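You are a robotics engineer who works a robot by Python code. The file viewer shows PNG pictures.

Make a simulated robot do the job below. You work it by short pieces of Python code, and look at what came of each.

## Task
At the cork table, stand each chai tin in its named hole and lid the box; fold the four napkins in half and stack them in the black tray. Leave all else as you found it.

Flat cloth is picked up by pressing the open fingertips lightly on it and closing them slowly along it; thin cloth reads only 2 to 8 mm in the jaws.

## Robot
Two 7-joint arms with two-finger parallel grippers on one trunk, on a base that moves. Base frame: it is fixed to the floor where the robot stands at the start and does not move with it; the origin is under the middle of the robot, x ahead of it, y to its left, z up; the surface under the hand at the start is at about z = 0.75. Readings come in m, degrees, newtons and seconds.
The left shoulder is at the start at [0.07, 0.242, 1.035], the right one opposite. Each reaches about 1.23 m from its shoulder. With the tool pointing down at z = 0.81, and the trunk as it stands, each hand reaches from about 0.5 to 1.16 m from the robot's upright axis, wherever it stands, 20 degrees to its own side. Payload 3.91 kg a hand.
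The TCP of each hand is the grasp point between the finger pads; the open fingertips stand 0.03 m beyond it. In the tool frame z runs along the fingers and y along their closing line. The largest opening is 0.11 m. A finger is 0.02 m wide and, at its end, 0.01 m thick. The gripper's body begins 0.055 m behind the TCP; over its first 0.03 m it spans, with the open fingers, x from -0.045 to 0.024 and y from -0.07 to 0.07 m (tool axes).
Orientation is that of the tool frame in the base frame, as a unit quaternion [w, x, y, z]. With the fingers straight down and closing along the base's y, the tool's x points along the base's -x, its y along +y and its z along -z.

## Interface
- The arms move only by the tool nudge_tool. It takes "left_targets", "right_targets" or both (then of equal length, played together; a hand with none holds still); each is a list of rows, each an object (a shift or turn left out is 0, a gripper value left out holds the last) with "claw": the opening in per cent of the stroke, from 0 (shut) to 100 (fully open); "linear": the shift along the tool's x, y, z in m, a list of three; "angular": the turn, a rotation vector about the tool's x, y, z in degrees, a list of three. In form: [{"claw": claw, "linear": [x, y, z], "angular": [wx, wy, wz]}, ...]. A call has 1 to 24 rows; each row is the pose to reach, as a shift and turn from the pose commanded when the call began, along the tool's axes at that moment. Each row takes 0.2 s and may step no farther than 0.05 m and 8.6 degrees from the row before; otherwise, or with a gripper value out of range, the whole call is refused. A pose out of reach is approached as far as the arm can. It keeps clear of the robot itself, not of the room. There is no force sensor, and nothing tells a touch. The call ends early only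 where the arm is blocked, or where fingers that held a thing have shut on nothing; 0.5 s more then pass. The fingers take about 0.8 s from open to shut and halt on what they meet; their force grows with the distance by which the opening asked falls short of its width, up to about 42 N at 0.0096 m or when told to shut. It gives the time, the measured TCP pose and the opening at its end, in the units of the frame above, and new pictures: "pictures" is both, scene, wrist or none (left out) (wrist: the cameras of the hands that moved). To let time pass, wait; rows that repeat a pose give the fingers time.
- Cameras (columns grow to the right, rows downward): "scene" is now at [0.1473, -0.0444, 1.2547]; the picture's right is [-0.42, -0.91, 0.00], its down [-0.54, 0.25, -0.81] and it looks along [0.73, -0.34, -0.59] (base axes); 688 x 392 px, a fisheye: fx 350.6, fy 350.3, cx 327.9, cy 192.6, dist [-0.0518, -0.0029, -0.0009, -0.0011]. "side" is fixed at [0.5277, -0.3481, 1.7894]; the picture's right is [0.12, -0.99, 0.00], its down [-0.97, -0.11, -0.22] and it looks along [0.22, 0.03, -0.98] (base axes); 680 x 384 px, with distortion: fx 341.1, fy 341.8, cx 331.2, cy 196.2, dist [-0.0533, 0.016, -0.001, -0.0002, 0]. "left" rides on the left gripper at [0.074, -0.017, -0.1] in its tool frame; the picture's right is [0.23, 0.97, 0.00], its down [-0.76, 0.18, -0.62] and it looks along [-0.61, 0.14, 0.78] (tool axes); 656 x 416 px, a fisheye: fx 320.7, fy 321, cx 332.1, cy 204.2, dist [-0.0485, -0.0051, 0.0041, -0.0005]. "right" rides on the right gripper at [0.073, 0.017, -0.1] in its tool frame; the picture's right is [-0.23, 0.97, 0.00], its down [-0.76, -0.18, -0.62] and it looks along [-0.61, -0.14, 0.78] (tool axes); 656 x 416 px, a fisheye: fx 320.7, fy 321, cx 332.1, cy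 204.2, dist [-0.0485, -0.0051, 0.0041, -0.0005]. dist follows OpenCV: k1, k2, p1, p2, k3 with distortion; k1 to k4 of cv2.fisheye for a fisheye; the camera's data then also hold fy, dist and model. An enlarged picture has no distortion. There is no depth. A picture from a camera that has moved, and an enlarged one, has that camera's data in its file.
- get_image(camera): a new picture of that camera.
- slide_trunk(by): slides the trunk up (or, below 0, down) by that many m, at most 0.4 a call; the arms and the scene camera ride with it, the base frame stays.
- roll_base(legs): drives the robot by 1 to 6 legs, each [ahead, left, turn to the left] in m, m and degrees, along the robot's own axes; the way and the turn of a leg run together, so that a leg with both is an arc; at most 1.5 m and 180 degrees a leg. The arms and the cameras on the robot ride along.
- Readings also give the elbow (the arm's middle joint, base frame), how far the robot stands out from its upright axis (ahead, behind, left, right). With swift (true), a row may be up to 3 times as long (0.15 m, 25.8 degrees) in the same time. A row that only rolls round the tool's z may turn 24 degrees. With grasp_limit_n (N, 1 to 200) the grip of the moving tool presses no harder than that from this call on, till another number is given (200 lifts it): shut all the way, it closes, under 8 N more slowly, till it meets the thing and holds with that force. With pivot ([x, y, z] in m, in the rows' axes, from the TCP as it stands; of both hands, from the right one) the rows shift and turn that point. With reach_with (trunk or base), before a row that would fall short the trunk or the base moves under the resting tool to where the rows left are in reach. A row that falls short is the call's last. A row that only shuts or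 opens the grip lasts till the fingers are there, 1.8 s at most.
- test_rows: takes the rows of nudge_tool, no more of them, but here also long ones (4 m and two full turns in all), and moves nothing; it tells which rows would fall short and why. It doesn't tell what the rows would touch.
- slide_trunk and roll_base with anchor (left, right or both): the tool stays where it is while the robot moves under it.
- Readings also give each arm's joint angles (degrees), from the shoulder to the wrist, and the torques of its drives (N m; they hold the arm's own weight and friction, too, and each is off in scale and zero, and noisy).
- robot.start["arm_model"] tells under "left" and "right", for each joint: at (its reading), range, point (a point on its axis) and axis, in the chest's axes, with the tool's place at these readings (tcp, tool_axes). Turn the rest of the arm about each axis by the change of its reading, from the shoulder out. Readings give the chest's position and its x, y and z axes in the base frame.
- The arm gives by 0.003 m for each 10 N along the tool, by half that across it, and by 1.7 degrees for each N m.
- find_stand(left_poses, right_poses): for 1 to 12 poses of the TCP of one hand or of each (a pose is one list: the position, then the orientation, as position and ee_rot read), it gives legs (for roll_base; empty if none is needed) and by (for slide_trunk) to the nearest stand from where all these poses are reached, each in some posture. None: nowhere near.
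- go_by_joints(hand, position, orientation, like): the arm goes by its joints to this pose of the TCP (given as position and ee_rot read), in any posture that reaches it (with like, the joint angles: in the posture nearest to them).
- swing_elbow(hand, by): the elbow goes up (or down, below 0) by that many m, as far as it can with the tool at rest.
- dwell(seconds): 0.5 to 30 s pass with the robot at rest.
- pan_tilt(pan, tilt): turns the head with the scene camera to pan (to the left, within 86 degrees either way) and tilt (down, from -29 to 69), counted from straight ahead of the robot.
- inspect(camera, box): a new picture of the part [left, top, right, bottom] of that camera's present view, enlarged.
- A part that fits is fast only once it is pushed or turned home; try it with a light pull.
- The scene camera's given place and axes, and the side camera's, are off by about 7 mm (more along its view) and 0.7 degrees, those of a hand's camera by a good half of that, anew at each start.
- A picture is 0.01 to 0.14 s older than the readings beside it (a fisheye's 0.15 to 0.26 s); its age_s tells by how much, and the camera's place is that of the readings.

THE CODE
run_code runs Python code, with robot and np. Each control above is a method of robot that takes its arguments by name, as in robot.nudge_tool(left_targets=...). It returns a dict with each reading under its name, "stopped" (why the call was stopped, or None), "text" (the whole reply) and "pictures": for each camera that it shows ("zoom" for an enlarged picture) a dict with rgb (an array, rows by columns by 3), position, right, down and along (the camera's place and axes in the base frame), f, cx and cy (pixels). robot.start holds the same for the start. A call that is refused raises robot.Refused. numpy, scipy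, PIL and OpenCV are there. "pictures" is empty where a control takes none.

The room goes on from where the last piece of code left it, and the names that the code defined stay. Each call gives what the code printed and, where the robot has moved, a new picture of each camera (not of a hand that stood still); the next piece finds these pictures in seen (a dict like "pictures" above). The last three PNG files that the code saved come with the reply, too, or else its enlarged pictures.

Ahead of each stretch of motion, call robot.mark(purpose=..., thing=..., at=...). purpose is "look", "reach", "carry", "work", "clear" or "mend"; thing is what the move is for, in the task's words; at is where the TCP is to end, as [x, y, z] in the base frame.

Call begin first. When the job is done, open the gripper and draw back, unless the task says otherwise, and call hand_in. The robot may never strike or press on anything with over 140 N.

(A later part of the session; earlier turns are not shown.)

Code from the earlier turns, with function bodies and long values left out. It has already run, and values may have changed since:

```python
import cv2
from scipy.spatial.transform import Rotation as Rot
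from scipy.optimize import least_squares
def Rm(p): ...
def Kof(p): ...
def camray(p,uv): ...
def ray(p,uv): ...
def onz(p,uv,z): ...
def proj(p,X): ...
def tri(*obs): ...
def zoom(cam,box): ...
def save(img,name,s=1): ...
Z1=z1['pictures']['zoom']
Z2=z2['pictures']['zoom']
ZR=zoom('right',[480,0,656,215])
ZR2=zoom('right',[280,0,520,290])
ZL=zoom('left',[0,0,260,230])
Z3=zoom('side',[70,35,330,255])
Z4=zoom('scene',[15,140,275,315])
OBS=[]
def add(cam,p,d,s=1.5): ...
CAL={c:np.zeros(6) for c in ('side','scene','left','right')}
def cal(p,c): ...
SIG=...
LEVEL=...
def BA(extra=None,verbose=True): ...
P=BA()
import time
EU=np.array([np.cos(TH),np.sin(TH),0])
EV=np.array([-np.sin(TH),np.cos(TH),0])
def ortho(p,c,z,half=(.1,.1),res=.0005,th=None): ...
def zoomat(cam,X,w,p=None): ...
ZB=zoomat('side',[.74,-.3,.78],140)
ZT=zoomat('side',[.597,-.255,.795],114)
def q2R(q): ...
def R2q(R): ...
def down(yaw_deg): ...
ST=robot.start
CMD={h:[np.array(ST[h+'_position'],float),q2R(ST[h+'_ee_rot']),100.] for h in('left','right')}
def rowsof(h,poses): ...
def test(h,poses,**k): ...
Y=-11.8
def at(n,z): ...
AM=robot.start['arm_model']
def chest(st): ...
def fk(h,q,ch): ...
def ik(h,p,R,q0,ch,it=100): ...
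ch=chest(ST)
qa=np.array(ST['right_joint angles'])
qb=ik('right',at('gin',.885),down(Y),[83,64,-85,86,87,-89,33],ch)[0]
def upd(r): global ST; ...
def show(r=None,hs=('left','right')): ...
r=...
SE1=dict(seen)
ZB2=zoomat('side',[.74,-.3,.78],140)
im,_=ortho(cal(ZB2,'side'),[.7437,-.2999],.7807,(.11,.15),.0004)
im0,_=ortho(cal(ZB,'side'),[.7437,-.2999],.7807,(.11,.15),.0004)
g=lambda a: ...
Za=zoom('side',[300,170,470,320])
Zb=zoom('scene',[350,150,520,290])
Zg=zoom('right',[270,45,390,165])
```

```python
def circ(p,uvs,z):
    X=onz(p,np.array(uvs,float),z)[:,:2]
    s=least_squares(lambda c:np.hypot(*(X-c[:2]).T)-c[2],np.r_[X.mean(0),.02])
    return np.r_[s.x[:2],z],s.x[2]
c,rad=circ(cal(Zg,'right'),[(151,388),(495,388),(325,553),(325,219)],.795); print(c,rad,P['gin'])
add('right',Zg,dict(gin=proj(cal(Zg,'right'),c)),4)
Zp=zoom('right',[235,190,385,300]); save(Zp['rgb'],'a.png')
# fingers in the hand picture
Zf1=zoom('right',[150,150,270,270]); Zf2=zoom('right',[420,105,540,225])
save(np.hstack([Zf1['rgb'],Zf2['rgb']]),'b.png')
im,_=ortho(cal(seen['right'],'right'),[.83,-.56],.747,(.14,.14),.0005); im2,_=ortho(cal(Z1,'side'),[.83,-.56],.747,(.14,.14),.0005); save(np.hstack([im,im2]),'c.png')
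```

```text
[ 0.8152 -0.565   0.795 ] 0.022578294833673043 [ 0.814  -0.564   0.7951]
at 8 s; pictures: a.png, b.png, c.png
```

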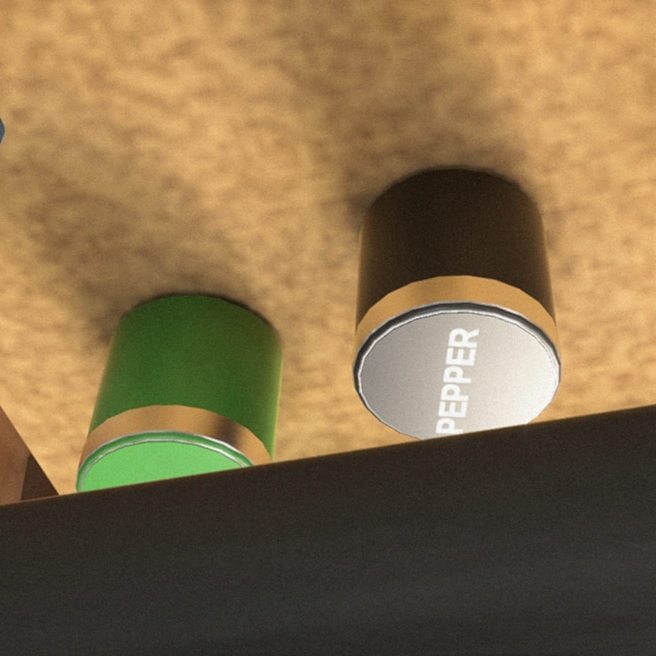

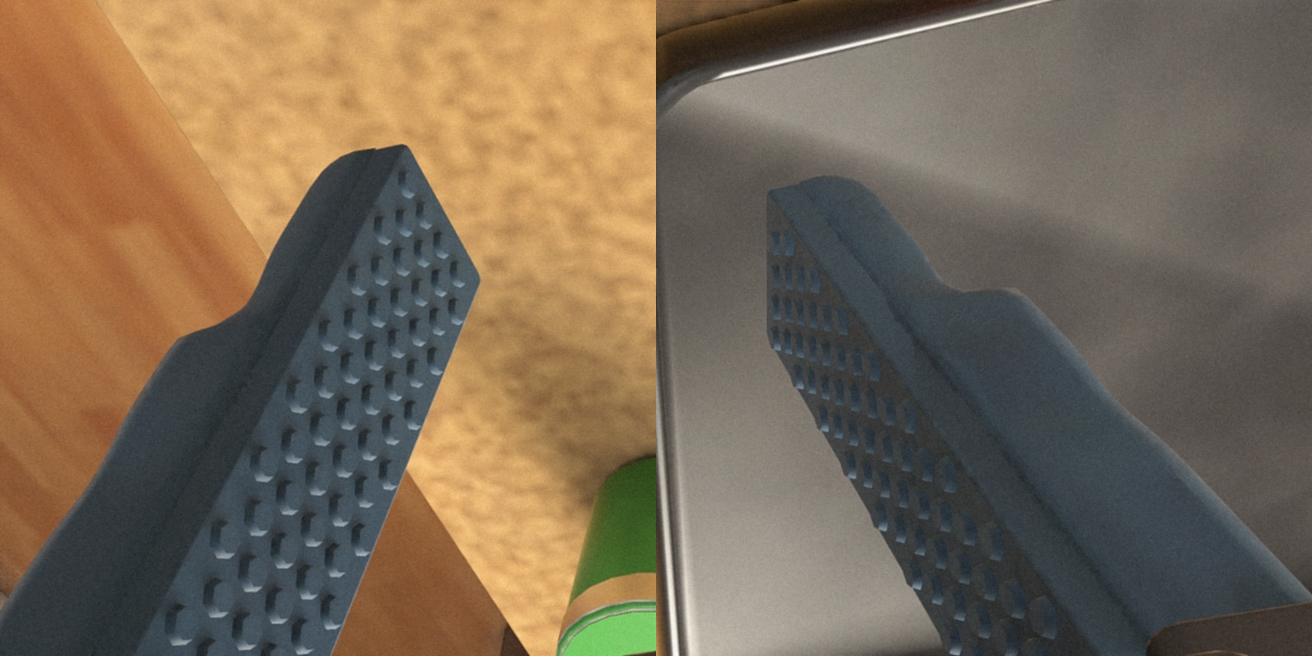

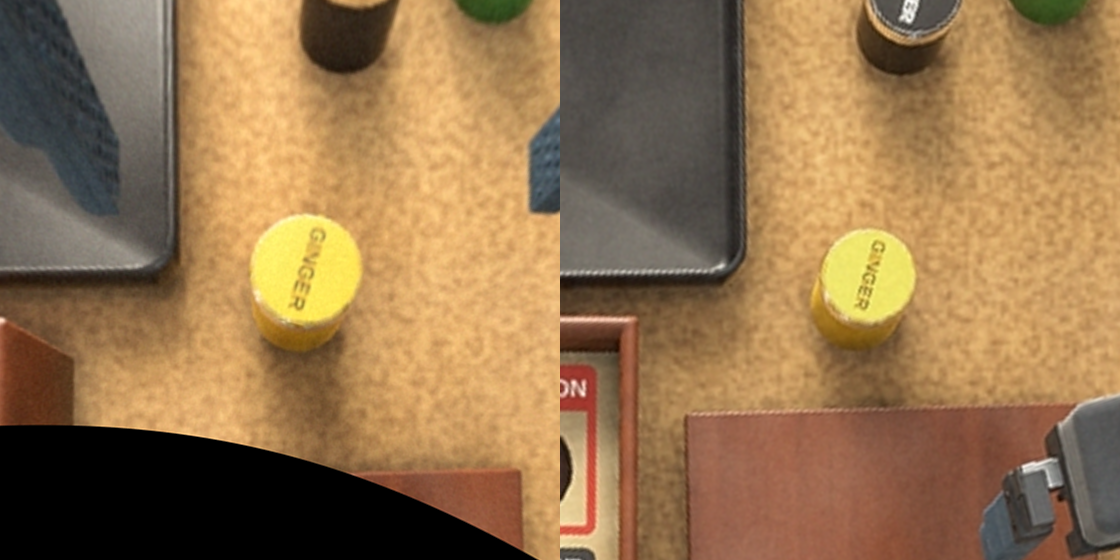

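```python
def toolpose(r,h): return np.array(r[h+'_position']),q2R(r[h+'_ee_rot'])
FING=[]
def addfing(h,p,uv,xyz,r=None):
    p0,R0=toolpose(r or ST,h); FING.append((h,p,np.array(uv,float),p0+R0.apply(xyz)))
addfing('right',Zf1,(403,145),[.01,-.055,.03]);addfing('right',Zf1,(480,279),[-.01,-.055,.03])
addfing('right',Zf2,(112,191),[.01,.055,.03]);addfing('right',Zf2,(112,335),[-.01,.055,.03])
p0,R0=toolpose(ST,'right')
for h,p,uv,X in FING: print(R0.inv().apply(onz(cal(p,h),uv,X[2])-p0))
def hp(im,s1=1.5,s2=12):
    a=cv2.cvtColor(im,cv2.COLOR_RGB2GRAY).astype(np.float32); a=np.log(a+10)
    return cv2.GaussianBlur(a,(0,0),s1)-cv2.GaussianBlur(a,(0,0),s2)
def match(pa,pb,c,z,half=.016,srch=.005,res=.0004,s1=2):
    A,ba=ortho(pa,c,z,(half+srch,)*2,res);B,bb=ortho(pb,c,z,(half+srch,)*2,res)
    if (A.sum(2)==0).any() or (B.sum(2)==0).any(): return None,0
    m=int(srch/res); a=hp(A,s1)[m:-m,m:-m]; cc=cv2.matchTemplate(hp(B,s1),a,cv2.TM_CCOEFF_NORMED)
    j,i=np.unravel_index(cc.argmax(),cc.shape)
    if not(0<i<2*m and 0<j<2*m): return None,0
    dx=.5*(cc[j,i-1]-cc[j,i+1])/(cc[j,i-1]-2*cc[j,i]+cc[j,i+1]); dy=.5*(cc[j-1,i]-cc[j+1,i])/(cc[j-1,i]-2*cc[j,i]+cc[j+1,i])
    return -(i+dx-m)*res*EV-(j+dy-m)*res*EU, float(cc.max())
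ZT2=ZR2
for c in ([.80,-.62],[.86,-.62],[.87,-.57],[.79,-.66],[.80,-.50],[.74,-.69],[.77,-.61]):
    print(c,match(cal(Z1,'side'),cal(SE1['right'],'right'),c,.747),match(cal(ZR2,'right'),cal(SE1['right'],'right'),c,.747),match(cal(Z1,'side'),cal(ZR2,'right'),c,.747))
```

```text
[ 0.0064 -0.057   0.03  ]
[-0.0129 -0.0566  0.03  ]
[0.0068 0.056  0.03  ]
[-0.0123  0.056   0.03  ]
[0.8, -0.62] (array([-0.0005, -0.0011, -0.    ]), 0.9455371499061584) (array([-0.0013, -0.0019, -0.    ]), 0.9495863914489746) (array([0.0008, 0.0007, 0.    ]), 0.9531552791595459)
[0.86, -0.62] (array([-0.0005, -0.0012, -0.    ]), 0.9392551183700562) (array([-0.0011, -0.0016, -0.    ]), 0.9317129850387573) (array([0.0007, 0.0004, 0.    ]), 0.9423144459724426)
[0.87, -0.57] (array([-0.0003, -0.001 , -0.    ]), 0.40068092942237854) (None, 0) (array([-0.0038,  0.0044,  0.    ]), 0.08070176839828491)
[0.79, -0.66] (array([-0.0008, -0.0012, -0.    ]), 0.9452398419380188) (array([-0.0015, -0.002 , -0.    ]), 0.9445536732673645) (array([0.0007, 0.0008, 0.    ]), 0.9548527598381042)
[0.8, -0.5] (array([-0.    , -0.0007,  0.    ]), 0.9009659886360168) (None, 0) (None, 0)
[0.74, -0.69] (array([ 0.    , -0.0027,  0.    ]), 0.12465772777795792) (array([-0.0018, -0.0021, -0.    ]), 0.8634053468704224) (array([0.0018, 0.0002, 0.    ]), 0.07076752930879593)
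[0.77, -0.61] (array([-0.0006, -0.0011, -0.    ]), 0.7340853214263916) (array([-0.0013, -0.0017, -0.    ]), 0.6680756211280823) (array([0.0011, 0.0007, 0.    ]), 0.522067129611969)
at 8 s; pictures: none, as the robot has not moved
```

```python
PL={'tab':.747,'plate':.7807}
PM=[]
def tabpt(u,v): return P0T+u*EU+v*EV
P0T=np.array([0.4475,-0.6505,0])
def addmatches(ca,pa,cb,pb,plane,pts=None,thr=.85,step=.03,**k):
    z=PL[plane]
    if pts is None:
        if plane=='tab': pts=[tabpt(u,v) for u in np.arange(.02,.55,step) for v in np.arange(.02,1.15,step)]
        else:
            c=np.array([.7437,-.2999,0]); pts=[c+u*EU+v*EV for u in np.arange(-.066,.07,.022) for v in np.arange(-.1,.101,.025)]
    A,B=cal(pa,ca),cal(pb,cb); ua=[];ub=[];ds=[]
    for c in pts:
        X=np.array([c[0],c[1],z]); ok=True
        if plane=='tab':
            d=X-np.array([.7437,-.2999,z])
            if abs(d@EU)<.12 and abs(d@EV)<.15: continue
        for p in (A,B):
            u,v=proj(p,X); H,W=p['rgb'].shape[:2]
            if not(8<u<W-8 and 8<v<H-8) or (X-p['position'])@p['along']<.02: ok=False
        if not ok: continue
        if plane=='tab':
            for p in (A,B):
                im=ortho(p,X,z,(.016,.016),.002)[0].reshape(-1,3).astype(float)+1
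                gr=im[:,1]/im[:,0]; br=im[:,2]/im[:,0]
                if not(((gr>.58)&(gr<.92)&(br>.2)&(br<.68)).mean()>.97) or gr.std()>.035: ok=False
            if not ok: continue
        d,s=match(A,B,X,z,**k)
        if d is not None and s>thr: ua.append(proj(A,X));ub.append(proj(B,X+d));ds.append(d)
    if ua:
        PM.append((ca,pa,np.array(ua),cb,pb,np.array(ub),plane)); print(ca,cb,plane,len(ua),'mean d mm',(np.mean(ds,0)*1e3).round(2),'sd',(np.std(ds,0)*1e3).round(2))
    else: print(ca,cb,plane,'none')
def BA2(verbose=True):
    global P
    names=sorted({o[2] for o in OBS}); cams=list(CAL)
    X0=[P[n] for n in names]
    x0=np.r_[np.concatenate([CAL[c] for c in cams]),PL['tab'],PL['plate'],np.ravel(X0)]
    groups={}
    for o in OBS: groups.setdefault(id(o[1]),[]).append(o)
    G=[(g[0][0],g[0][1],[names.index(o[2]) for o in g],np.array([o[3] for o in g]),np.array([o[4] for o in g])) for g in groups.values()]
    CR=[(camray(m[1],m[2]),camray(m[4],m[5])) for m in PM]
    def hit(p,d,z):
        d=d@Rm(p).T; return p['position']+d*((z-p['position'][2])/d[:,2])[:,None]
    def res(x,det=False):
        C={c:x[6*i:6*i+6] for i,c in enumerate(cams)}; pl={'tab':x[24],'plate':x[25]}; XX=x[26:].reshape(-1,3); Pn=dict(zip(names,XX))
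        r=[];d=[]
        for c,p,ix,uv,s in G: r.append(((proj(cal(p,C[c]),XX[ix])-uv)/s[:,None]).ravel())
        for c in cams: r.append(C[c]/SIG[c])
        for L in LEVEL:
            z=np.array([Pn[n][2] for n in L if n in Pn]); r.append((z-z.mean())/.0005)
        r.append([(Pn['hfen'][2]-pl['plate'])/.001])
        for m,cr in zip(PM,CR):
            e=(hit(cal(m[1],C[m[0]]),cr[0],pl[m[6]])-hit(cal(m[4],C[m[3]]),cr[1],pl[m[6]]))[:,:2]
            r.append(e.ravel()/(.0003*max(1,np.sqrt(len(e)/8)))); d.append((m[0],m[3],m[6],len(e),(e.mean(0)*1e3).round(2),(e.std(0)*1e3).round(2)))
        for h,p,uv,X in FING:
            q=cal(p,C[h]); e=np.cross(X-q['position'],ray(q,uv)[0]); r.append(e/.0006); d.append((h,'finger',round(np.linalg.norm(e)*1e3,2)))
        if det: return d,C,Pn,pl
        return np.concatenate(r)
    s=least_squares(res,x0,loss='soft_l1',x_scale=.01,max_nfev=15)
    d,C,Pn,pl=res(s.x,True); CAL.update(C);PL.update(pl);P.update(Pn)
    if verbose:
        for c in cams: print(c,C[c][:3],np.degrees(C[c][3:]))
        print(pl)
        for a in d: print(a)
t0=time.time()
addmatches('side',Z1,'right',SE1['right'],'tab')
addmatches('side',Z1,'right',ZR2,'tab')
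addmatches('side',Z1,'right',ZR,'tab',thr=.8)
addmatches('right',ZR2,'right',SE1['right'],'tab')
addmatches('side',Z1,'scene',Z2,'tab',thr=.75)
addmatches('side',Z3,'scene',Z4,'tab',thr=.7,step=.015,half=.01)
addmatches('side',ZB,'right',ZR,'plate')
addmatches('side',ZB,'left',ZL,'plate')
addmatches('side',ZB,'scene',Z2,'plate')
print(time.time()-t0)
BA2(); print(time.time()-t0)
for k in ['gin','pep','car','clo','fen','cin','hgin','hpep','hcar','hclo','hfen','hcin','boxFL','lidFL','knob']: print(k,P[k])
```

```text
side right tab 19 mean d mm [-0.54 -1.2   0.  ] sd [0.22 0.2  0.  ]
side right tab 25 mean d mm [0.55 0.7  0.  ] sd [0.27 0.26 0.  ]
side right tab 9 mean d mm [0.67 1.14 0.  ] sd [0.49 0.75 0.  ]
right right tab 17 mean d mm [-1.29 -1.81  0.  ] sd [0.29 0.18 0.  ]
side scene tab 31 mean d mm [ 2.46 -2.25  0.  ] sd [0.51 0.97 0.  ]
side scene tab 13 mean d mm [ 0.95 -0.93  0.  ] sd [0.74 0.08 0.  ]
side right plate 23 mean d mm [1.64 0.45 0.  ] sd [0.31 1.01 0.  ]
side left plate 24 mean d mm [ 1.62 -0.09  0.  ] sd [0.36 1.02 0.  ]
side scene plate 28 mean d mm [ 1.35 -0.59  0.  ] sd [0.42 0.46 0.  ]
1.2865052223205566
side [0.0029 0.0039 0.0051] [ 0.2173 -0.0627  0.0121]
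scene [ 0.0024 -0.0023  0.0095] [ 0.7716  0.3033 -0.7117]
left [-0.0034 -0.0054  0.0018] [-0.0754 -0.2448  0.2922]
right [ 0.0004 -0.0028  0.0001] [-0.1559  0.0176 -0.0496]
{'tab': np.float64(0.7481064644012714), 'plate': np.float64(0.780827647820399)}
('side', 'right', 'tab', 19, array([-0.03,  0.04]), array([0.18, 0.13]))
('side', 'right', 'tab', 25, array([-0.12, -0.03]), array([0.15, 0.07]))
('side', 'right', 'tab', 9, array([0.2 , 0.01]), array([0.1 , 0.06]))
('right', 'right', 'tab', 17, array([ 0.08, -0.01]), array([0.1 , 0.09]))
('side', 'scene', 'tab', 31, array([0.05, 0.08]), array([0.24, 0.3 ]))
('side', 'scene', 'tab', 13, array([-0.01,  0.08]), array([0.16, 0.16]))
('side', 'right', 'plate', 23, array([-0.03,  0.22]), array([0.22, 0.97]))
('side', 'left', 'plate', 24, array([-0.05, -0.2 ]), array([0.35, 0.92]))
('side', 'scene', 'plate', 28, array([-0.03, -0.17]), array([0.28, 0.39]))
('right', 'finger', np.float64(0.72))
('right', 'finger', np.float64(0.26))
('right', 'finger', np.float64(0.41))
('right', 'finger', np.float64(0.84))
3.0504469871520996
gin [ 0.8132 -0.5645  0.7935]
pep [ 0.941  -0.6142  0.7936]
car [ 0.9487 -0.6906  0.7936]
clo [ 0.5804 -0.3743  0.7937]
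fen [ 0.5971 -0.2583  0.7936]
cin [ 0.6138 -0.1487  0.7936]
hgin [ 0.7754 -0.3099  0.7806]
hpep [ 0.6767 -0.3675  0.7805]
hcar [ 0.7919 -0.2342  0.7805]
hclo [ 0.7065 -0.2169  0.7805]
hfen [ 0.691  -0.2907  0.7805]
hcin [ 0.76   -0.3855  0.7804]
boxFL [ 0.865  -0.1956  0.8124]
lidFL [ 0.7723 -0.472   0.7628]
knob [ 0.627  -0.5432  0.7907]
at 8 s; pictures: none, as the robot has not moved
```

```python
from scipy.spatial.transform import Slerp
def path(h,wps,step=.04,rad=.03,ang=7.5,n=None,claw=None,ease=True,start=None):
    """wps: list of (pos,Rot or None,claw or None); rounded corners; returns row poses"""
    p,R,c=start or CMD[h]
    Ps=[np.array(p,float)];Rs=[R];Cs=[c]
    for w in wps:
        Ps.append(np.array(w[0],float)); Rs.append(w[1] if len(w)>1 and w[1] is not None else Rs[-1]); Cs.append(w[2] if len(w)>2 and w[2] is not None else Cs[-1])
    m=len(Ps)-1; L=[np.linalg.norm(Ps[i+1]-Ps[i])+1e-9 for i in range(m)]
    T=np.linspace(0,m,200*m+1)
    lin=lambda t: np.array([np.interp(t,range(m+1),[q[k] for q in Ps]) for k in range(3)]).T
    X=lin(T)
    for i in range(1,m):
        r=min(rad,L[i-1]*.5,L[i]*.5); a,b=i-r/L[i-1],i+r/L[i]; k=(T>=a)&(T<=b)
        s=np.where(T[k]<i,.5*(T[k]-a)/(i-a+1e-12),.5+.5*(T[k]-i)/(b-i+1e-12))[:,None]
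        X[k]=(1-s)**2*lin(a)+2*s*(1-s)*Ps[i]+s**2*lin(b)
    SL=Slerp(np.arange(m+1),Rot.concatenate(Rs)); RR=SL(T)
    ds=np.maximum(np.linalg.norm(np.diff(X,axis=0),axis=1)/step,np.degrees((RR[1:]*RR[:-1].inv()).magnitude())/ang)+1e-9
    S=np.r_[0,np.cumsum(ds)]
    if n is None: n=max(1,int(np.ceil(S[-1]+(1.0 if ease and S[-1]>.6 else 0))))
    w=np.ones(n)
    if ease and n>2: w[0]=.6;w[-1]=.4
    elif ease and n==2: w[-1]=.7
    ts=np.interp(np.cumsum(w)/w.sum()*S[-1],S,T)
    return [(np.array([np.interp(t,T,X[:,k]) for k in range(3)]),SL(min(t,m)),float(np.interp(t,range(m+1),Cs))) for t in ts]
def play(left=None,right=None,quiet=False,**k):
    A={h:v for h,v in(('left',left),('right',right)) if v}
    n=max(len(v) for v in A.values())
    for h in A: A[h]=list(A[h])+[A[h][-1]]*(n-len(A[h]))
    for i in range(0,n,24):
        r=upd(robot.nudge_tool(**{h+'_targets':rowsof(h,v[i:i+24]) for h,v in A.items()},**k))
        for h,v in A.items():
            e=v[i:i+24][-1]; CMD[h]=[np.array(e[0]),e[1],e[2] if e[2] is not None else CMD[h][2]]
        if r['stopped']:
            print('STOPPED',r['text'])
            for h in A: CMD[h][:2]=toolpose(r,h)
            raise RuntimeError('stopped')
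    if not quiet: show(r,list(A))
    return r
def go(h,wps,kw={},**k): return play(**{h:path(h,wps,**k)},**kw)
def grip(h,c,**k): return play(**{h:[(CMD[h][0],CMD[h][1],c)]},**k)
def mark(p,t,a): robot.mark(purpose=p,thing=t,at=[round(float(x),4) for x in a])
def snap(c): return robot.get_image(camera=c)['pictures'][c]
c,rad=circ(cal(Zg,'right'),[(151,388),(495,388),(325,553),(325,219)],.795); print(c,rad)
ZG=.809
tgt=np.r_[c[:2],ZG]
mark('reach','ginger chai tin',tgt)
go('right',[(tgt+[0,0,.03],None,66),(tgt,None,66)],step=.03)
G0=snap('right'); G0st=ST; G0z=zoom('right',[240,90,440,290])
grip('right',0,grasp_limit_n=15)
G1=snap('right'); G1st=ST; G1z=zoom('right',[240,90,440,290])
save(np.hstack([G0z['rgb'],G1z['rgb']]),'a.png')
```

```text
[ 0.8129 -0.5642  0.795 ] 0.022274574148123862
t 9.4 stopped None chest [0.0109, -0.0039, 1.0326]
right [0.8125, -0.5638, 0.8085] cmd [ 0.8129 -0.5642  0.809 ] rot err [-0.08  0.35  0.21] w 0.0729 q [85.2, 65.4, -86.0, 88.2, 87.7, -89.4, 34.4] el [0.328, -0.719, 1.014]
t 12.0 stopped None chest [0.0108, -0.0039, 1.0326]
right [0.813, -0.5639, 0.8088] cmd [ 0.8129 -0.5642  0.809 ] rot err [0.13 0.1  0.21] w 0.0439 q [85.1, 65.4, -85.7, 88.2, 87.7, -89.3, 34.3] el [0.328, -0.719, 1.014]
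at 12 s; pictures: scene, right, side, a.png
```

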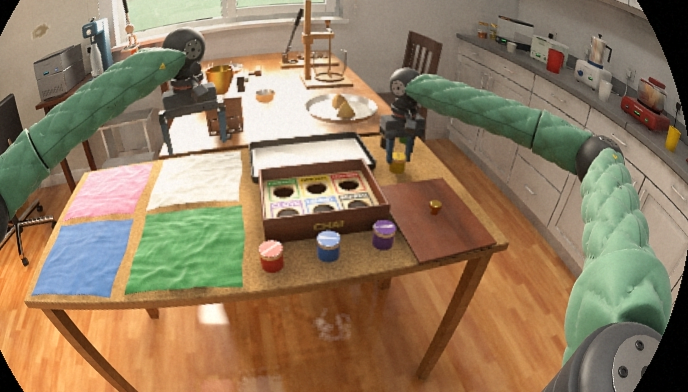

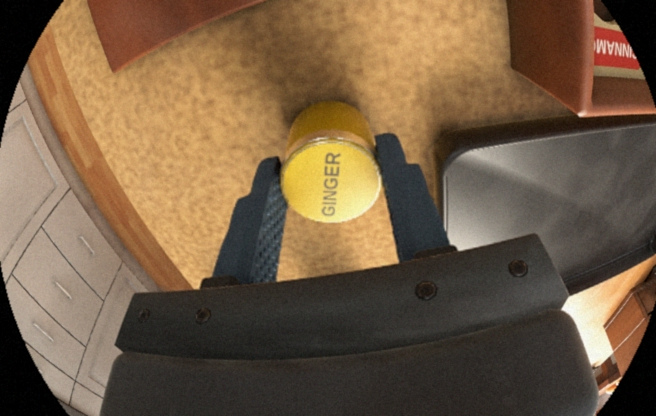

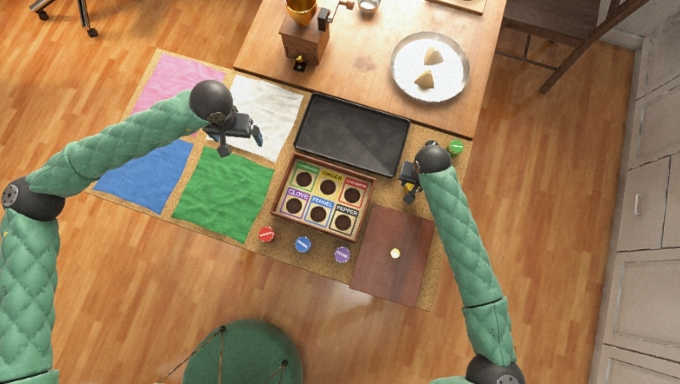

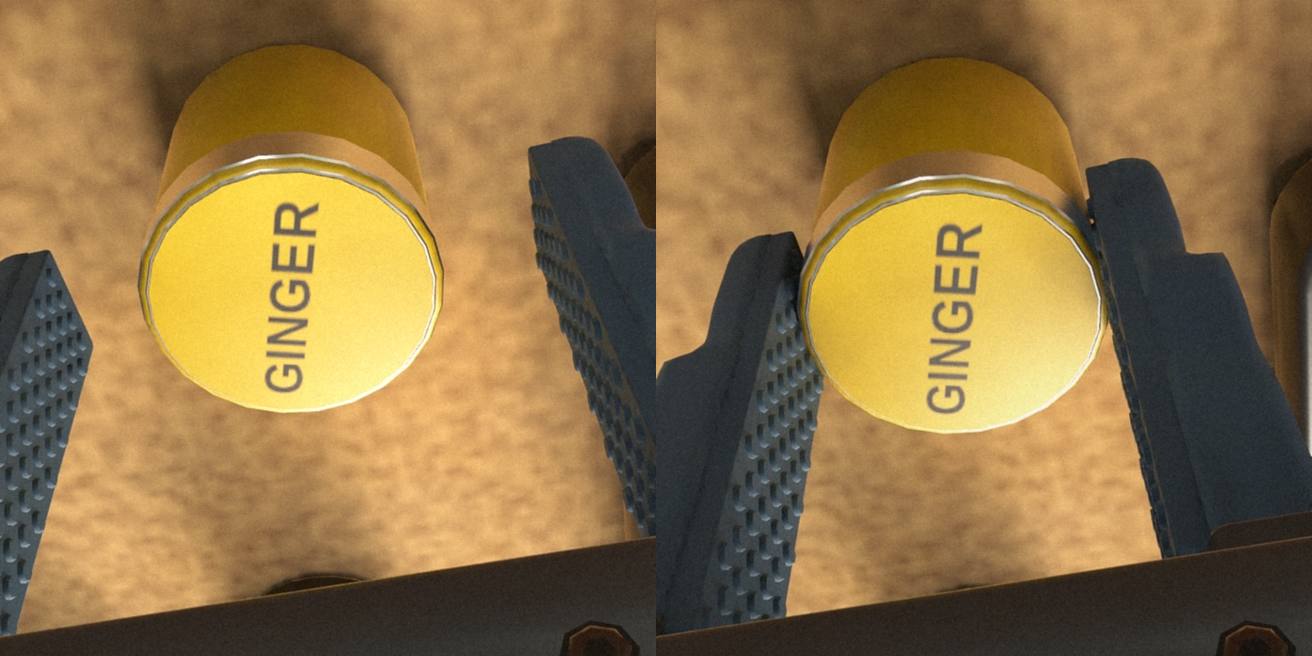

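```python
addmatches('right',SE1['right'],'right',G0,'tab',step=.02,half=.012)
addmatches('side',Z1,'right',G0,'tab',step=.02,half=.012)
addmatches('right',SE1['right'],'right',G1,'tab',step=.02,half=.012)
BA2()
oa=[(151,388),(495,388),(325,553),(325,219)];ob=[(139,287),(444,284),(292,154),(292,412)]
for z in (.792,.794,.796,.798): print(z,circ(cal(Zg,'right'),oa,z),circ(cal(G0z,'right'),ob,z))
print('bottom edge',onz(cal(G0z,'right'),(292,44),PL['tab']),onz(cal(G1z,'right'),(297,57),PL['tab']))
print(circ(cal(G1z,'right'),[(143,308),(451,308),(297,175),(298,433)],.794))
def circfit(p,c,z,r0,sign=0,dr=.003,mask=None,res=.0001,ret=False,ch=None):
    """outermost strong edge fit of a circle on plane z"""
    c=np.array(c[:2],float); th=np.radians(np.arange(0,360,4.)); 
    if mask is not None: th=th[mask(np.degrees(th))]
    img=cv2.GaussianBlur(p['rgb'].astype(np.float32),(0,0),1)
    for it in range(3):
        rr=np.arange(r0-dr,r0+dr,res)
        X=np.stack([c[0]+np.cos(th)[:,None]*rr,c[1]+np.sin(th)[:,None]*rr,np.full((len(th),len(rr)),z)],-1)
        uv=proj(p,X.reshape(-1,3)).reshape(len(th),-1,2).astype(np.float32)
        I=cv2.remap(img,uv[...,0],uv[...,1],cv2.INTER_LINEAR)
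        D=np.diff(cv2.GaussianBlur(I,(7,1),2),axis=1)
        g=np.linalg.norm(D,axis=2) if sign==0 else sign*D.sum(2)
        k=g.argmax(1); E=X[np.arange(len(th)),k,:2]
        s=least_squares(lambda a:np.hypot(*(E-a[:2]).T)-a[2],np.r_[c,r0],loss='cauchy',f_scale=.0003); c=s.x[:2]
    return np.r_[c,z],round(s.x[2],4),round(float(np.median(np.abs(s.fun))),5)
H={}
for k in ['hcar','hgin','hcin','hclo','hfen','hpep']:
    o=circfit(cal(ZB,'side'),P[k],PL['plate'],.0248,sign=1); H[k]=o[0]; print(k,o)
```

```text
right right tab 35 mean d mm [-1.39  2.    0.  ] sd [1.29 1.86 0.  ]
side right tab 16 mean d mm [-2.14  2.28  0.  ] sd [1.38 1.75 0.  ]
right right tab 42 mean d mm [ 0.8  -0.23  0.  ] sd [0.15 0.15 0.  ]
side [ 0.0005  0.0008 -0.0002] [ 0.0271 -0.0612  0.146 ]
scene [-0.0014 -0.0014  0.0041] [ 0.7457  0.4286 -0.6429]
left [ 0.0001 -0.004   0.0018] [-0.0714 -0.3243  0.3999]
right [ 0.0012 -0.0024 -0.0018] [ 0.0502 -0.0603 -0.0255]
{'tab': np.float64(0.7475785312002923), 'plate': np.float64(0.7803176537928168)}
('side', 'right', 'tab', 19, array([-0.2 ,  0.26]), array([0.1 , 0.17]))
('side', 'right', 'tab', 25, array([-0.28,  0.05]), array([0.31, 0.1 ]))
('side', 'right', 'tab', 9, array([ 0.1 , -0.01]), array([0.13, 0.2 ]))
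('right', 'right', 'tab', 17, array([0.06, 0.22]), array([0.31, 0.22]))
('side', 'scene', 'tab', 31, array([0.06, 0.09]), array([0.25, 0.31]))
('side', 'scene', 'tab', 13, array([-0.01,  0.05]), array([0.16, 0.23]))
('side', 'right', 'plate', 23, array([-0.07,  0.26]), array([0.24, 0.97]))
('side', 'left', 'plate', 24, array([-0.05, -0.19]), array([0.36, 0.93]))
('side', 'scene', 'plate', 28, array([-0.05, -0.16]), array([0.28, 0.4 ]))
('right', 'right', 'tab', 35, array([ 0.93, -1.72]), array([1.14, 1.61]))
('side', 'right', 'tab', 16, array([ 1.44, -1.78]), array([1.15, 1.33]))
('right', 'right', 'tab', 42, array([-1.23,  0.63]), array([0.14, 0.23]))
('right', 'finger', np.float64(0.38))
('right', 'finger', np.float64(0.49))
('right', 'finger', np.float64(1.52))
('right', 'finger', np.float64(1.85))
0.792 (array([ 0.8133, -0.5639,  0.792 ]), np.float64(0.022781544221067665)) (array([ 0.8112, -0.5627,  0.792 ]), np.float64(0.022112494185812157))
0.794 (array([ 0.8126, -0.5635,  0.794 ]), np.float64(0.022545692566720038)) (array([ 0.81  , -0.5622,  0.794 ]), np.float64(0.021734446930422414))
0.796 (array([ 0.8119, -0.5632,  0.796 ]), np.float64(0.022309840912371922)) (array([ 0.8088, -0.5616,  0.796 ]), np.float64(0.021356399675032427))
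0.798 (array([ 0.8112, -0.5628,  0.798 ]), np.float64(0.022073989258023983)) (array([ 0.8076, -0.561 ,  0.798 ]), np.float64(0.020978352419642448))
bottom edge [ 0.7918 -0.5541  0.7476] [ 0.7951 -0.5543  0.7476]
(array([ 0.8146, -0.5633,  0.794 ]), np.float64(0.022438029169026562))
hcar (array([ 0.7938, -0.2317,  0.7803]), np.float64(0.0245), 0.00015)
hgin (array([ 0.7771, -0.3077,  0.7803]), np.float64(0.0245), 0.00012)
hcin (array([ 0.7604, -0.3838,  0.7803]), np.float64(0.0245), 0.00012)
hclo (array([ 0.7081, -0.2127,  0.7803]), np.float64(0.0245), 0.00011)
hfen (array([ 0.6913, -0.2887,  0.7803]), np.float64(0.0245), 0.00014)
hpep (array([ 0.6745, -0.3649,  0.7803]), np.float64(0.0246), 0.0001)
at 12 s; pictures: none, as the robot has not moved
```

```python
PM[:]=[m for m in PM if m[4] is not G0]
G1=snap('right'); G1z=zoom('right',[240,90,440,290]); print(G1['position'],G1z['position'])
PM[:]=PM[:-1]
addmatches('right',SE1['right'],'right',G1,'tab',step=.02,half=.012)
addmatches('side',Z1,'right',G1,'tab',step=.02,half=.012)
BA2()
for z in (.792,.794,.796,.798): print(z,circ(cal(Zg,'right'),oa,z),circfit(cal(G1z,'right'),[.814,-.564],z,.0225,dr=.0015))
for k in H:
    o=circfit(cal(ZB,'side'),P[k],PL['plate'],.0248,sign=1); H[k]=o[0]; print(k,o)
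def draw(p,items,name=None):
    im=p['rgb'].copy()
    for c,r,col in items:
        th=np.radians(np.arange(0,360,6)); uv=proj(p,np.array(c)+r*np.c_[np.cos(th),np.sin(th),0*th])
        for u in uv: cv2.circle(im,(int(round(u[0]*8)),int(round(u[1]*8))),10,col,-1,cv2.LINE_AA,3)
    if name: save(im,name)
    return im
c=circfit(cal(G1z,'right'),[.814,-.564],.794,.0225,dr=.0015)
_=draw(cal(G1z,'right'),[(c[0],c[1],(255,0,0)),(np.r_[c[0][:2],PL['tab']],.022,(0,0,255))],'a.png')
```

```text
[ 0.7447 -0.532   0.9092] [ 0.7447 -0.532   0.9092]
right right tab 41 mean d mm [ 1.23 -0.64  0.  ] sd [0.08 0.22 0.  ]
side right tab 24 mean d mm [ 1.48 -0.93  0.  ] sd [0.1  0.35 0.  ]
side [0.0037 0.0076 0.0065] [ 0.4065 -0.0819 -0.1251]
scene [ 0.0049 -0.0025  0.0107] [ 0.7907  0.1652 -0.7831]
left [-0.0041 -0.006   0.0008] [-0.0603 -0.15    0.2033]
right [ 0.0005 -0.0033 -0.0002] [-0.3224  0.0663 -0.1079]
{'tab': np.float64(0.7488029679949244), 'plate': np.float64(0.7816426546118892)}
('side', 'right', 'tab', 19, array([0.17, 0.06]), array([0.18, 0.14]))
('side', 'right', 'tab', 25, array([-0.1,  0. ]), array([0.14, 0.11]))
('side', 'right', 'tab', 9, array([0.24, 0.03]), array([0.13, 0.09]))
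('right', 'right', 'tab', 17, array([ 0.3, -0. ]), array([0.25, 0.09]))
('side', 'scene', 'tab', 31, array([0.04, 0.09]), array([0.24, 0.29]))
('side', 'scene', 'tab', 13, array([-0.02,  0.11]), array([0.15, 0.16]))
('side', 'right', 'plate', 23, array([-0.  ,  0.16]), array([0.22, 0.97]))
('side', 'left', 'plate', 24, array([-0.06, -0.19]), array([0.35, 0.92]))
('side', 'scene', 'plate', 28, array([-0.01, -0.19]), array([0.28, 0.39]))
('right', 'right', 'tab', 41, array([-0.54,  0.03]), array([0.15, 0.19]))
('side', 'right', 'tab', 24, array([-0.31, -0.  ]), array([0.27, 0.25]))
('right', 'finger', np.float64(0.72))
('right', 'finger', np.float64(0.18))
('right', 'finger', np.float64(0.52))
('right', 'finger', np.float64(1.08))
0.792 (array([ 0.8141, -0.5646,  0.792 ]), np.float64(0.02265840399456548)) (array([ 0.8159, -0.5645,  0.792 ]), np.float64(0.0225), 0.00016)
0.794 (array([ 0.8134, -0.5643,  0.794 ]), np.float64(0.02242161354416654)) (array([ 0.8147, -0.5639,  0.794 ]), np.float64(0.0221), 0.00015)
0.796 (array([ 0.8127, -0.5639,  0.796 ]), np.float64(0.02218482309376813)) (array([ 0.8134, -0.5633,  0.796 ]), np.float64(0.0217), 0.00014)
0.798 (array([ 0.8119, -0.5635,  0.798 ]), np.float64(0.021948032643370054)) (array([ 0.8129, -0.5644,  0.798 ]), np.float64(0.022), 0.0005)
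hcar (array([ 0.7931, -0.235 ,  0.7816]), np.float64(0.0243), 0.00012)
hgin (array([ 0.7769, -0.3106,  0.7816]), np.float64(0.0243), 0.00011)
hcin (array([ 0.7606, -0.3862,  0.7816]), np.float64(0.0244), 0.00013)
hclo (array([ 0.7079, -0.2166,  0.7816]), np.float64(0.0243), 0.00014)
hfen (array([ 0.6916, -0.2921,  0.7816]), np.float64(0.0243), 7e-05)
hpep (array([ 0.6752, -0.3678,  0.7816]), np.float64(0.0244), 0.0001)
at 12 s; pictures: a.png
```

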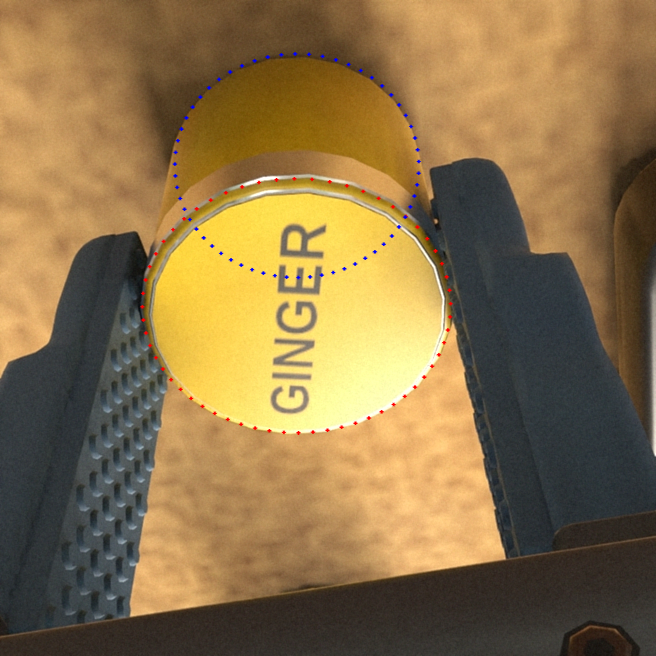

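```python
def settle(s=.6):
    time.sleep(s)
OFF=np.array([.8145,-.564,0])-np.r_[CMD['right'][0][:2],0]
hv=np.r_[H['hgin'][:2],.856]-OFF
mark('carry','ginger chai tin',np.r_[hv[:2],.815])
p=CMD['right'][0]
go('right',[(np.r_[p[:2],.897],),(np.r_[hv[:2],.897],),(hv,)],rad=.035)
settle()
A1=snap('right'); A1z=zoom('right',[220,40,460,280])
addmatches('side',ZB,'right',A1,'plate')
im=draw(cal(A1z,'right'),[(H[k],.0245,(0,255,0)) for k in H],'a.png')
```

```text
t 14.7 stopped None chest [0.0113, -0.0029, 1.0334]
right [0.775, -0.3107, 0.8559] cmd [ 0.7753 -0.3108  0.856 ] rot err [0.14 0.22 0.09] w 0.0439 q [87.5, 54.7, -84.4, 104.3, 89.1, -93.5, 61.1] el [0.412, -0.663, 1.023]
side right plate 23 mean d mm [1.53 1.62 0.  ] sd [1.   0.66 0.  ]
at 15 s; pictures: scene, right, side, a.png
```

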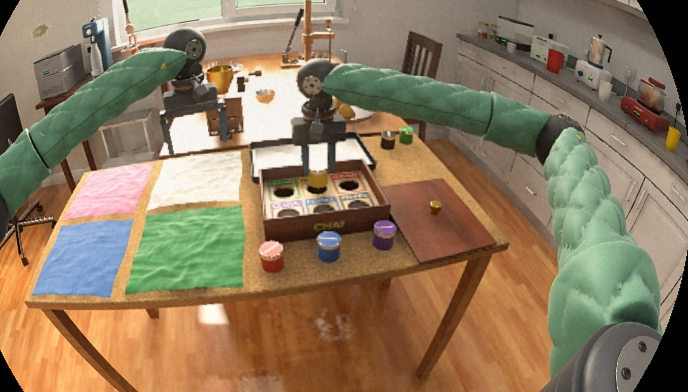

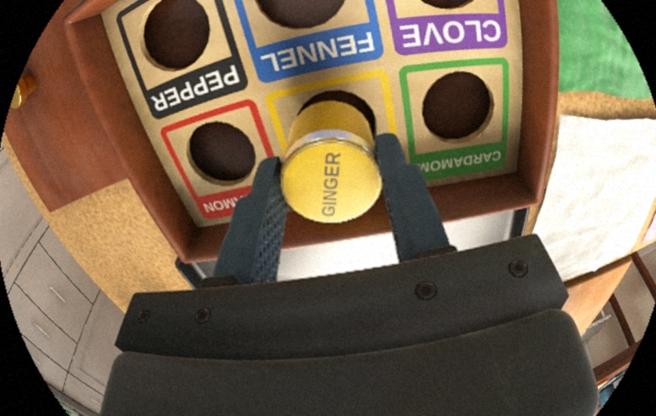

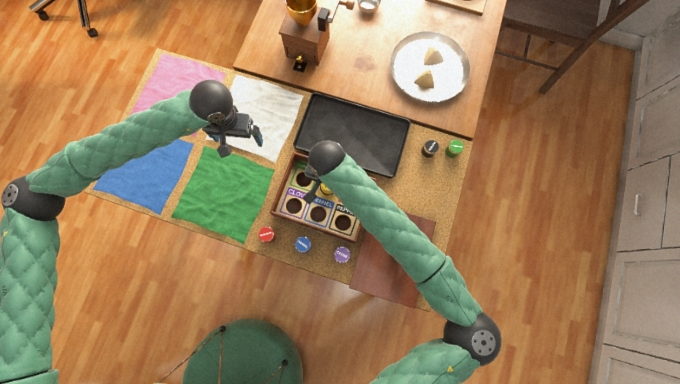

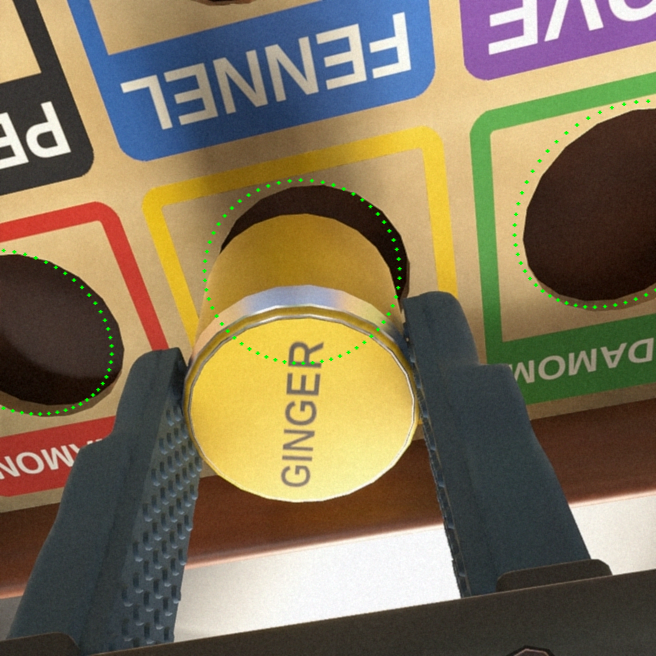

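```python
PM[:]=[m for m in PM if m[6]!='plate']
def labpts(): return [H[k]+.040*EU+v*EV for k in H for v in(-.02,0,.02)]+[H[k]-.031*EU+v*EV for k in H for v in(-.034,.034)]
ZBs=ZB
for c,p in(('right',ZR),('left',ZL),('scene',Z2),('right',A1)):
    addmatches('side',ZB,c,p,'plate',pts=labpts(),half=.010,thr=.8,srch=.006)
addmatches('side',Z1,'right',A1,'tab',step=.02,half=.012,thr=.8)
BA2()
for k in H:
    o=circfit(cal(ZB,'side'),P[k],PL['plate'],.0248,sign=1); H[k]=o[0]; print(k,o,circfit(cal(A1,'right'),o[0],PL['plate'],.0248,sign=1))
c=circfit(cal(A1z,'right'),CMD['right'][0]+OFF,.794+.047,.0225,dr=.0015); print('tin',c)
im=draw(cal(A1z,'right'),[(H[k],.0245,(0,255,0)) for k in H]+[(c[0],c[1],(255,0,0)),(c[0]-[0,0,.045],.022,(0,0,255))],'a.png')
```

```text
side right plate 25 mean d mm [-0.14  0.02  0.  ] sd [0.09 0.21 0.  ]
side left plate 19 mean d mm [-0.46 -0.3   0.  ] sd [0.12 0.25 0.  ]
side scene plate 24 mean d mm [ 0.12 -0.13  0.  ] sd [0.11 0.06 0.  ]
side right plate 19 mean d mm [1.84 1.68 0.  ] sd [0.27 0.41 0.  ]
side right tab 15 mean d mm [0.89 2.84 0.  ] sd [0.28 0.21 0.  ]
side [-0.0015  0.0003  0.0022] [0.1162 0.0707 0.1366]
scene [-0.0028 -0.0018  0.0079] [ 0.7972  0.4736 -0.6425]
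left [ 0.0002 -0.0025  0.0039] [-0.0508 -0.4259  0.2831]
right [ 0.0022 -0.0032 -0.0009] [-0.2939 -0.1082  0.0597]
{'tab': np.float64(0.7475880205760402), 'plate': np.float64(0.7803979440561415)}
('side', 'right', 'tab', 19, array([ 0.55, -0.02]), array([0.11, 0.13]))
('side', 'right', 'tab', 25, array([-0.36, -0.02]), array([0.16, 0.14]))
('side', 'right', 'tab', 9, array([0.09, 0.16]), array([0.05, 0.24]))
('right', 'right', 'tab', 17, array([ 0.97, -0.05]), array([0.12, 0.08]))
('side', 'scene', 'tab', 31, array([0.05, 0.  ]), array([0.25, 0.34]))
('side', 'scene', 'tab', 13, array([0.05, 0.03]), array([0.19, 0.17]))
('right', 'right', 'tab', 41, array([-0.75,  0.36]), array([0.06, 0.13]))
('side', 'right', 'tab', 24, array([-0.21,  0.31]), array([0.09, 0.16]))
('side', 'right', 'plate', 25, array([0.18, 0.02]), array([0.1 , 0.22]))
('side', 'left', 'plate', 19, array([-0.02,  0.01]), array([0.05, 0.05]))
('side', 'scene', 'plate', 24, array([-0.1 ,  0.01]), array([0.12, 0.07]))
('side', 'right', 'plate', 19, array([-0.34, -0.11]), array([0.06, 0.06]))
('side', 'right', 'tab', 15, array([ 0.15, -0.33]), array([0.18, 0.26]))
('right', 'finger', np.float64(1.17))
('right', 'finger', np.float64(0.93))
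('right', 'finger', np.float64(2.06))
('right', 'finger', np.float64(2.13))
hcar (array([ 0.7958, -0.2321,  0.7804]), np.float64(0.0244), 0.00011) (array([ 0.7961, -0.2321,  0.7804]), np.float64(0.0242), 0.00017)
hgin (array([ 0.7792, -0.3079,  0.7804]), np.float64(0.0244), 0.00015) (array([ 0.7796, -0.308 ,  0.7804]), np.float64(0.0245), 0.00026)
hcin (array([ 0.7626, -0.3839,  0.7804]), np.float64(0.0245), 0.0001) (array([ 0.763 , -0.3836,  0.7804]), np.float64(0.0244), 0.00016)
hclo (array([ 0.7103, -0.2131,  0.7804]), np.float64(0.0245), 0.0001) (array([ 0.7131, -0.2138,  0.7804]), np.float64(0.022), 0.00013)
hfen (array([ 0.6936, -0.289 ,  0.7804]), np.float64(0.0245), 0.0001) (array([ 0.6961, -0.29  ,  0.7804]), np.float64(0.022), 0.00015)
hpep (array([ 0.6768, -0.3649,  0.7804]), np.float64(0.0245), 0.00011) (array([ 0.6787, -0.3636,  0.7804]), np.float64(0.0231), 0.00051)
tin (array([ 0.7771, -0.3095,  0.841 ]), np.float64(0.0223), 0.00012)
at 15 s; pictures: a.png
```

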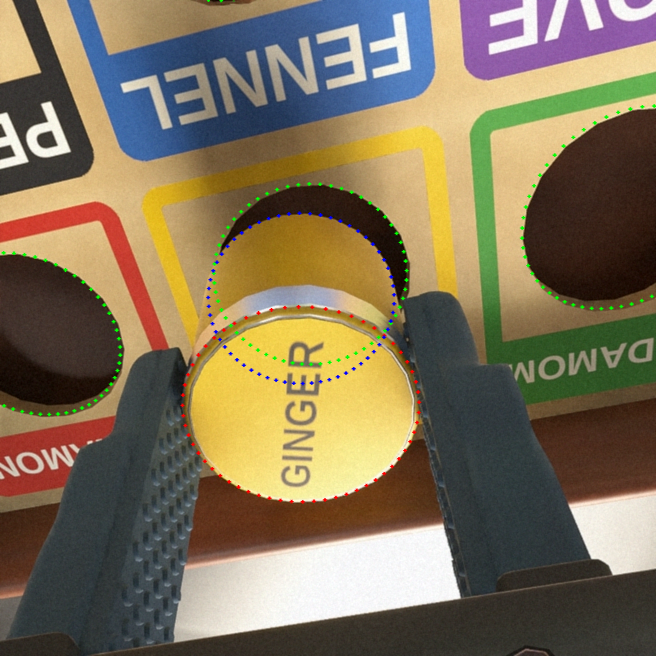

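```python
d=np.array([.7796-.7771,-.308+.3095,0]); p=CMD['right'][0]+d; R=CMD['right'][1]
play(right=[(np.r_[p[:2],z],R,0) for z in (.850,.843,.834,.823,.8155)])
settle()
A2=snap('right'); A2z=zoom('right',[220,40,460,280])
for z in (.799,.8005,.802): print(circfit(cal(A2z,'right'),H['hgin'],z,.0225,dr=.0015))
print(ST['right_joint torques'])
```

```text
t 15.9 stopped None chest [0.0113, -0.0028, 1.0334]
right [0.7776, -0.3094, 0.8166] cmd [ 0.7778 -0.3093  0.8155] rot err [0.24 0.09 0.21] w 0.0439 q [84.8, 54.5, -85.1, 103.9, 86.9, -91.1, 60.9] el [0.413, -0.661, 1.006]
(array([ 0.7815, -0.309 ,  0.799 ]), np.float64(0.0227), 0.00011)
(array([ 0.7806, -0.3085,  0.8005]), np.float64(0.0224), 0.0001)
(array([ 0.7796, -0.308 ,  0.802 ]), np.float64(0.0221), 5e-05)
[43.16, 7.67, 18.48, -1.85, -0.1, 0.44, -0.05]
at 16 s; pictures: scene, right, side, 050_zoom.png
```

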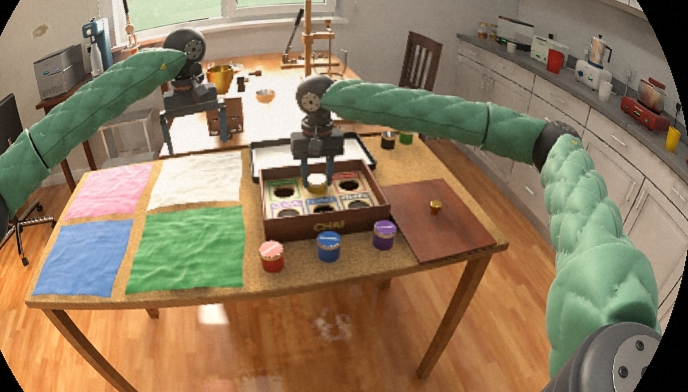

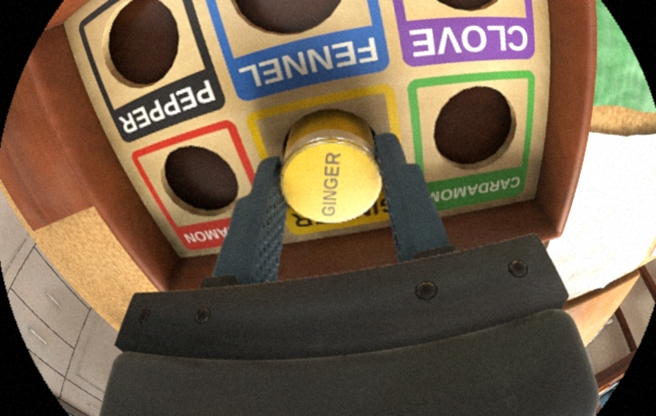

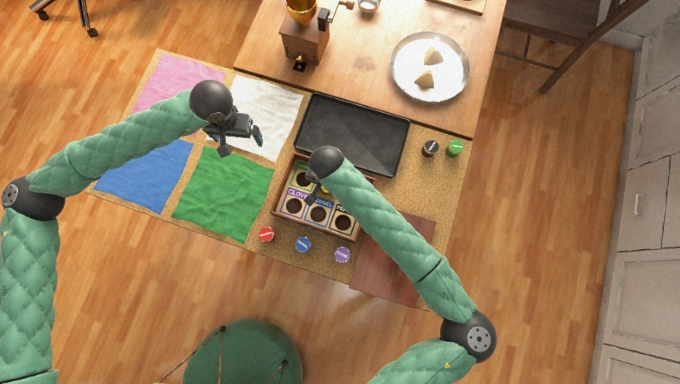

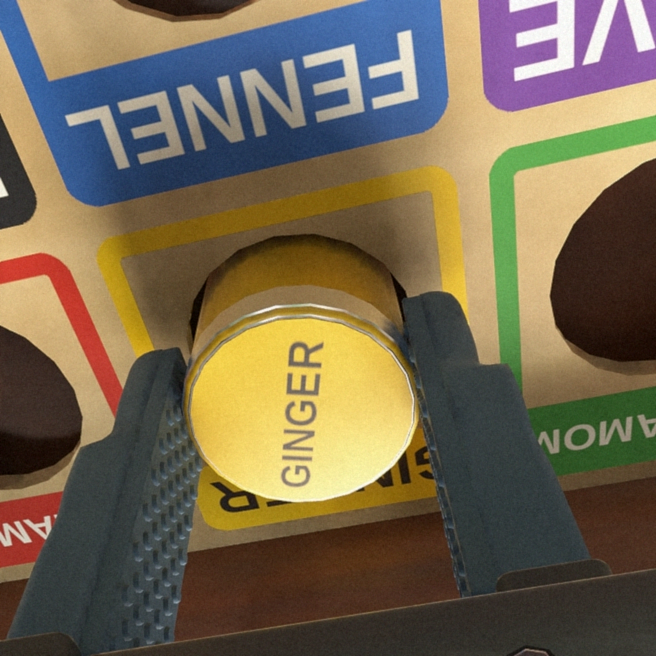

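```python
addmatches('side',ZB,'right',A2,'plate',pts=labpts(),half=.010,thr=.8,srch=.006)
BA2(False)
for k in H: H[k]=circfit(cal(ZB,'side'),P[k],PL['plate'],.0248,sign=1)[0]
print(H, PL)
ZTOP=.794
T={}
for k in ('cin','fen','clo'): o=circfit(cal(ZT,'side'),P[k],ZTOP,.0218,dr=.0015); T[k]=o[0]; print(k,o,P[k])
for k in ('pep','car'): T[k]=np.r_[P[k][:2],ZTOP]; print(k,T[k])
# finger profile
p0,R0=np.array([0.8142,-0.5641,0.885]),q2R([-0.001,0.101,0.995,0.003])
q=cal(Zf2,'right')
for uv in[(112,191),(174,177),(205,190),(289,287),(362,291),(650,598)]:
    o=R0.inv().apply(q['position']-p0); d=R0.inv().apply(ray(q,uv)[0]); print(uv,o+d*(.009-o[0])/d[0])
def leave(name,nxt,nname,zh=.85,op=49):
    p,R,_=CMD['right']
    mark('clear',name,np.r_[p[:2],.87])
    play(right=[(p,R,op)],quiet=True)
    mark('reach',nname,np.r_[nxt[:2],ZG])
    go('right',[(np.r_[p[:2],.85],None,op),(np.r_[p[:2],.878],None,op),(np.r_[nxt[:2],.878],None,64),(np.r_[nxt[:2],zh],None,64)],rad=.025,step=.045)
    settle()
leave('ginger chai tin',T['fen'],'fennel chai tin')
def looktin(k):
    z=zoomat('right',T[k],130); q=cal(z,'right')
    o=circfit(q,T[k],ZTOP,.0223,dr=.004); o=circfit(q,o[0],ZTOP,.0223,dr=.001); print(k,o,'was',T[k])
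    draw(q,[(o[0],o[1],(255,0,0)),(np.r_[o[0][:2],PL['tab']],.022,(0,255,0))],'a.png'); return o[0]
c=looktin('fen')
```

```text
side right plate 19 mean d mm [-1.53  0.29  0.  ] sd [1.38 2.31 0.  ]
{'hcar': array([ 0.7951, -0.2326,  0.7802]), 'hgin': array([ 0.7786, -0.3083,  0.7802]), 'hcin': array([ 0.7621, -0.3842,  0.7802]), 'hclo': array([ 0.7097, -0.2137,  0.7802]), 'hfen': array([ 0.693 , -0.2894,  0.7802]), 'hpep': array([ 0.6763, -0.3653,  0.7802])} {'tab': np.float64(0.7476112313104196), 'plate': np.float64(0.780204327699508)}
cin (array([ 0.6143, -0.1462,  0.794 ]), np.float64(0.021), 0.00017) [ 0.6149 -0.1461  0.7931]
fen (array([ 0.5982, -0.2562,  0.794 ]), np.float64(0.0219), 0.00022) [ 0.598  -0.2557  0.793 ]
clo (array([ 0.5817, -0.3732,  0.794 ]), np.float64(0.0216), 9e-05) [ 0.581  -0.3721  0.7931]
pep [ 0.9423 -0.6139  0.794 ]
car [ 0.9501 -0.6907  0.794 ]
(112, 191) [0.009  0.057  0.0309]
(174, 177) [0.009  0.0638 0.0311]
(205, 190) [0.009  0.0656 0.0267]
(289, 287) [0.009  0.0658 0.0046]
(362, 291) [0.009  0.0711 0.0016]
(650, 598) [ 0.009   0.0711 -0.0401]
t 18.4 stopped None chest [0.0108, -0.0029, 1.042]
right [0.5978, -0.2559, 0.8499] cmd [ 0.5982 -0.2562  0.85  ] rot err [0.01 0.11 0.09] w 0.0701 q [85.0, 61.3, -83.6, 128.8, 88.8, -93.0, 79.0] el [0.361, -0.699, 1.021]
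fen (array([ 0.5962, -0.2543,  0.794 ]), np.float64(0.0216), 4e-05) was [ 0.5982 -0.2562  0.794 ]
at 18 s; pictures: scene, right, side, a.png
```

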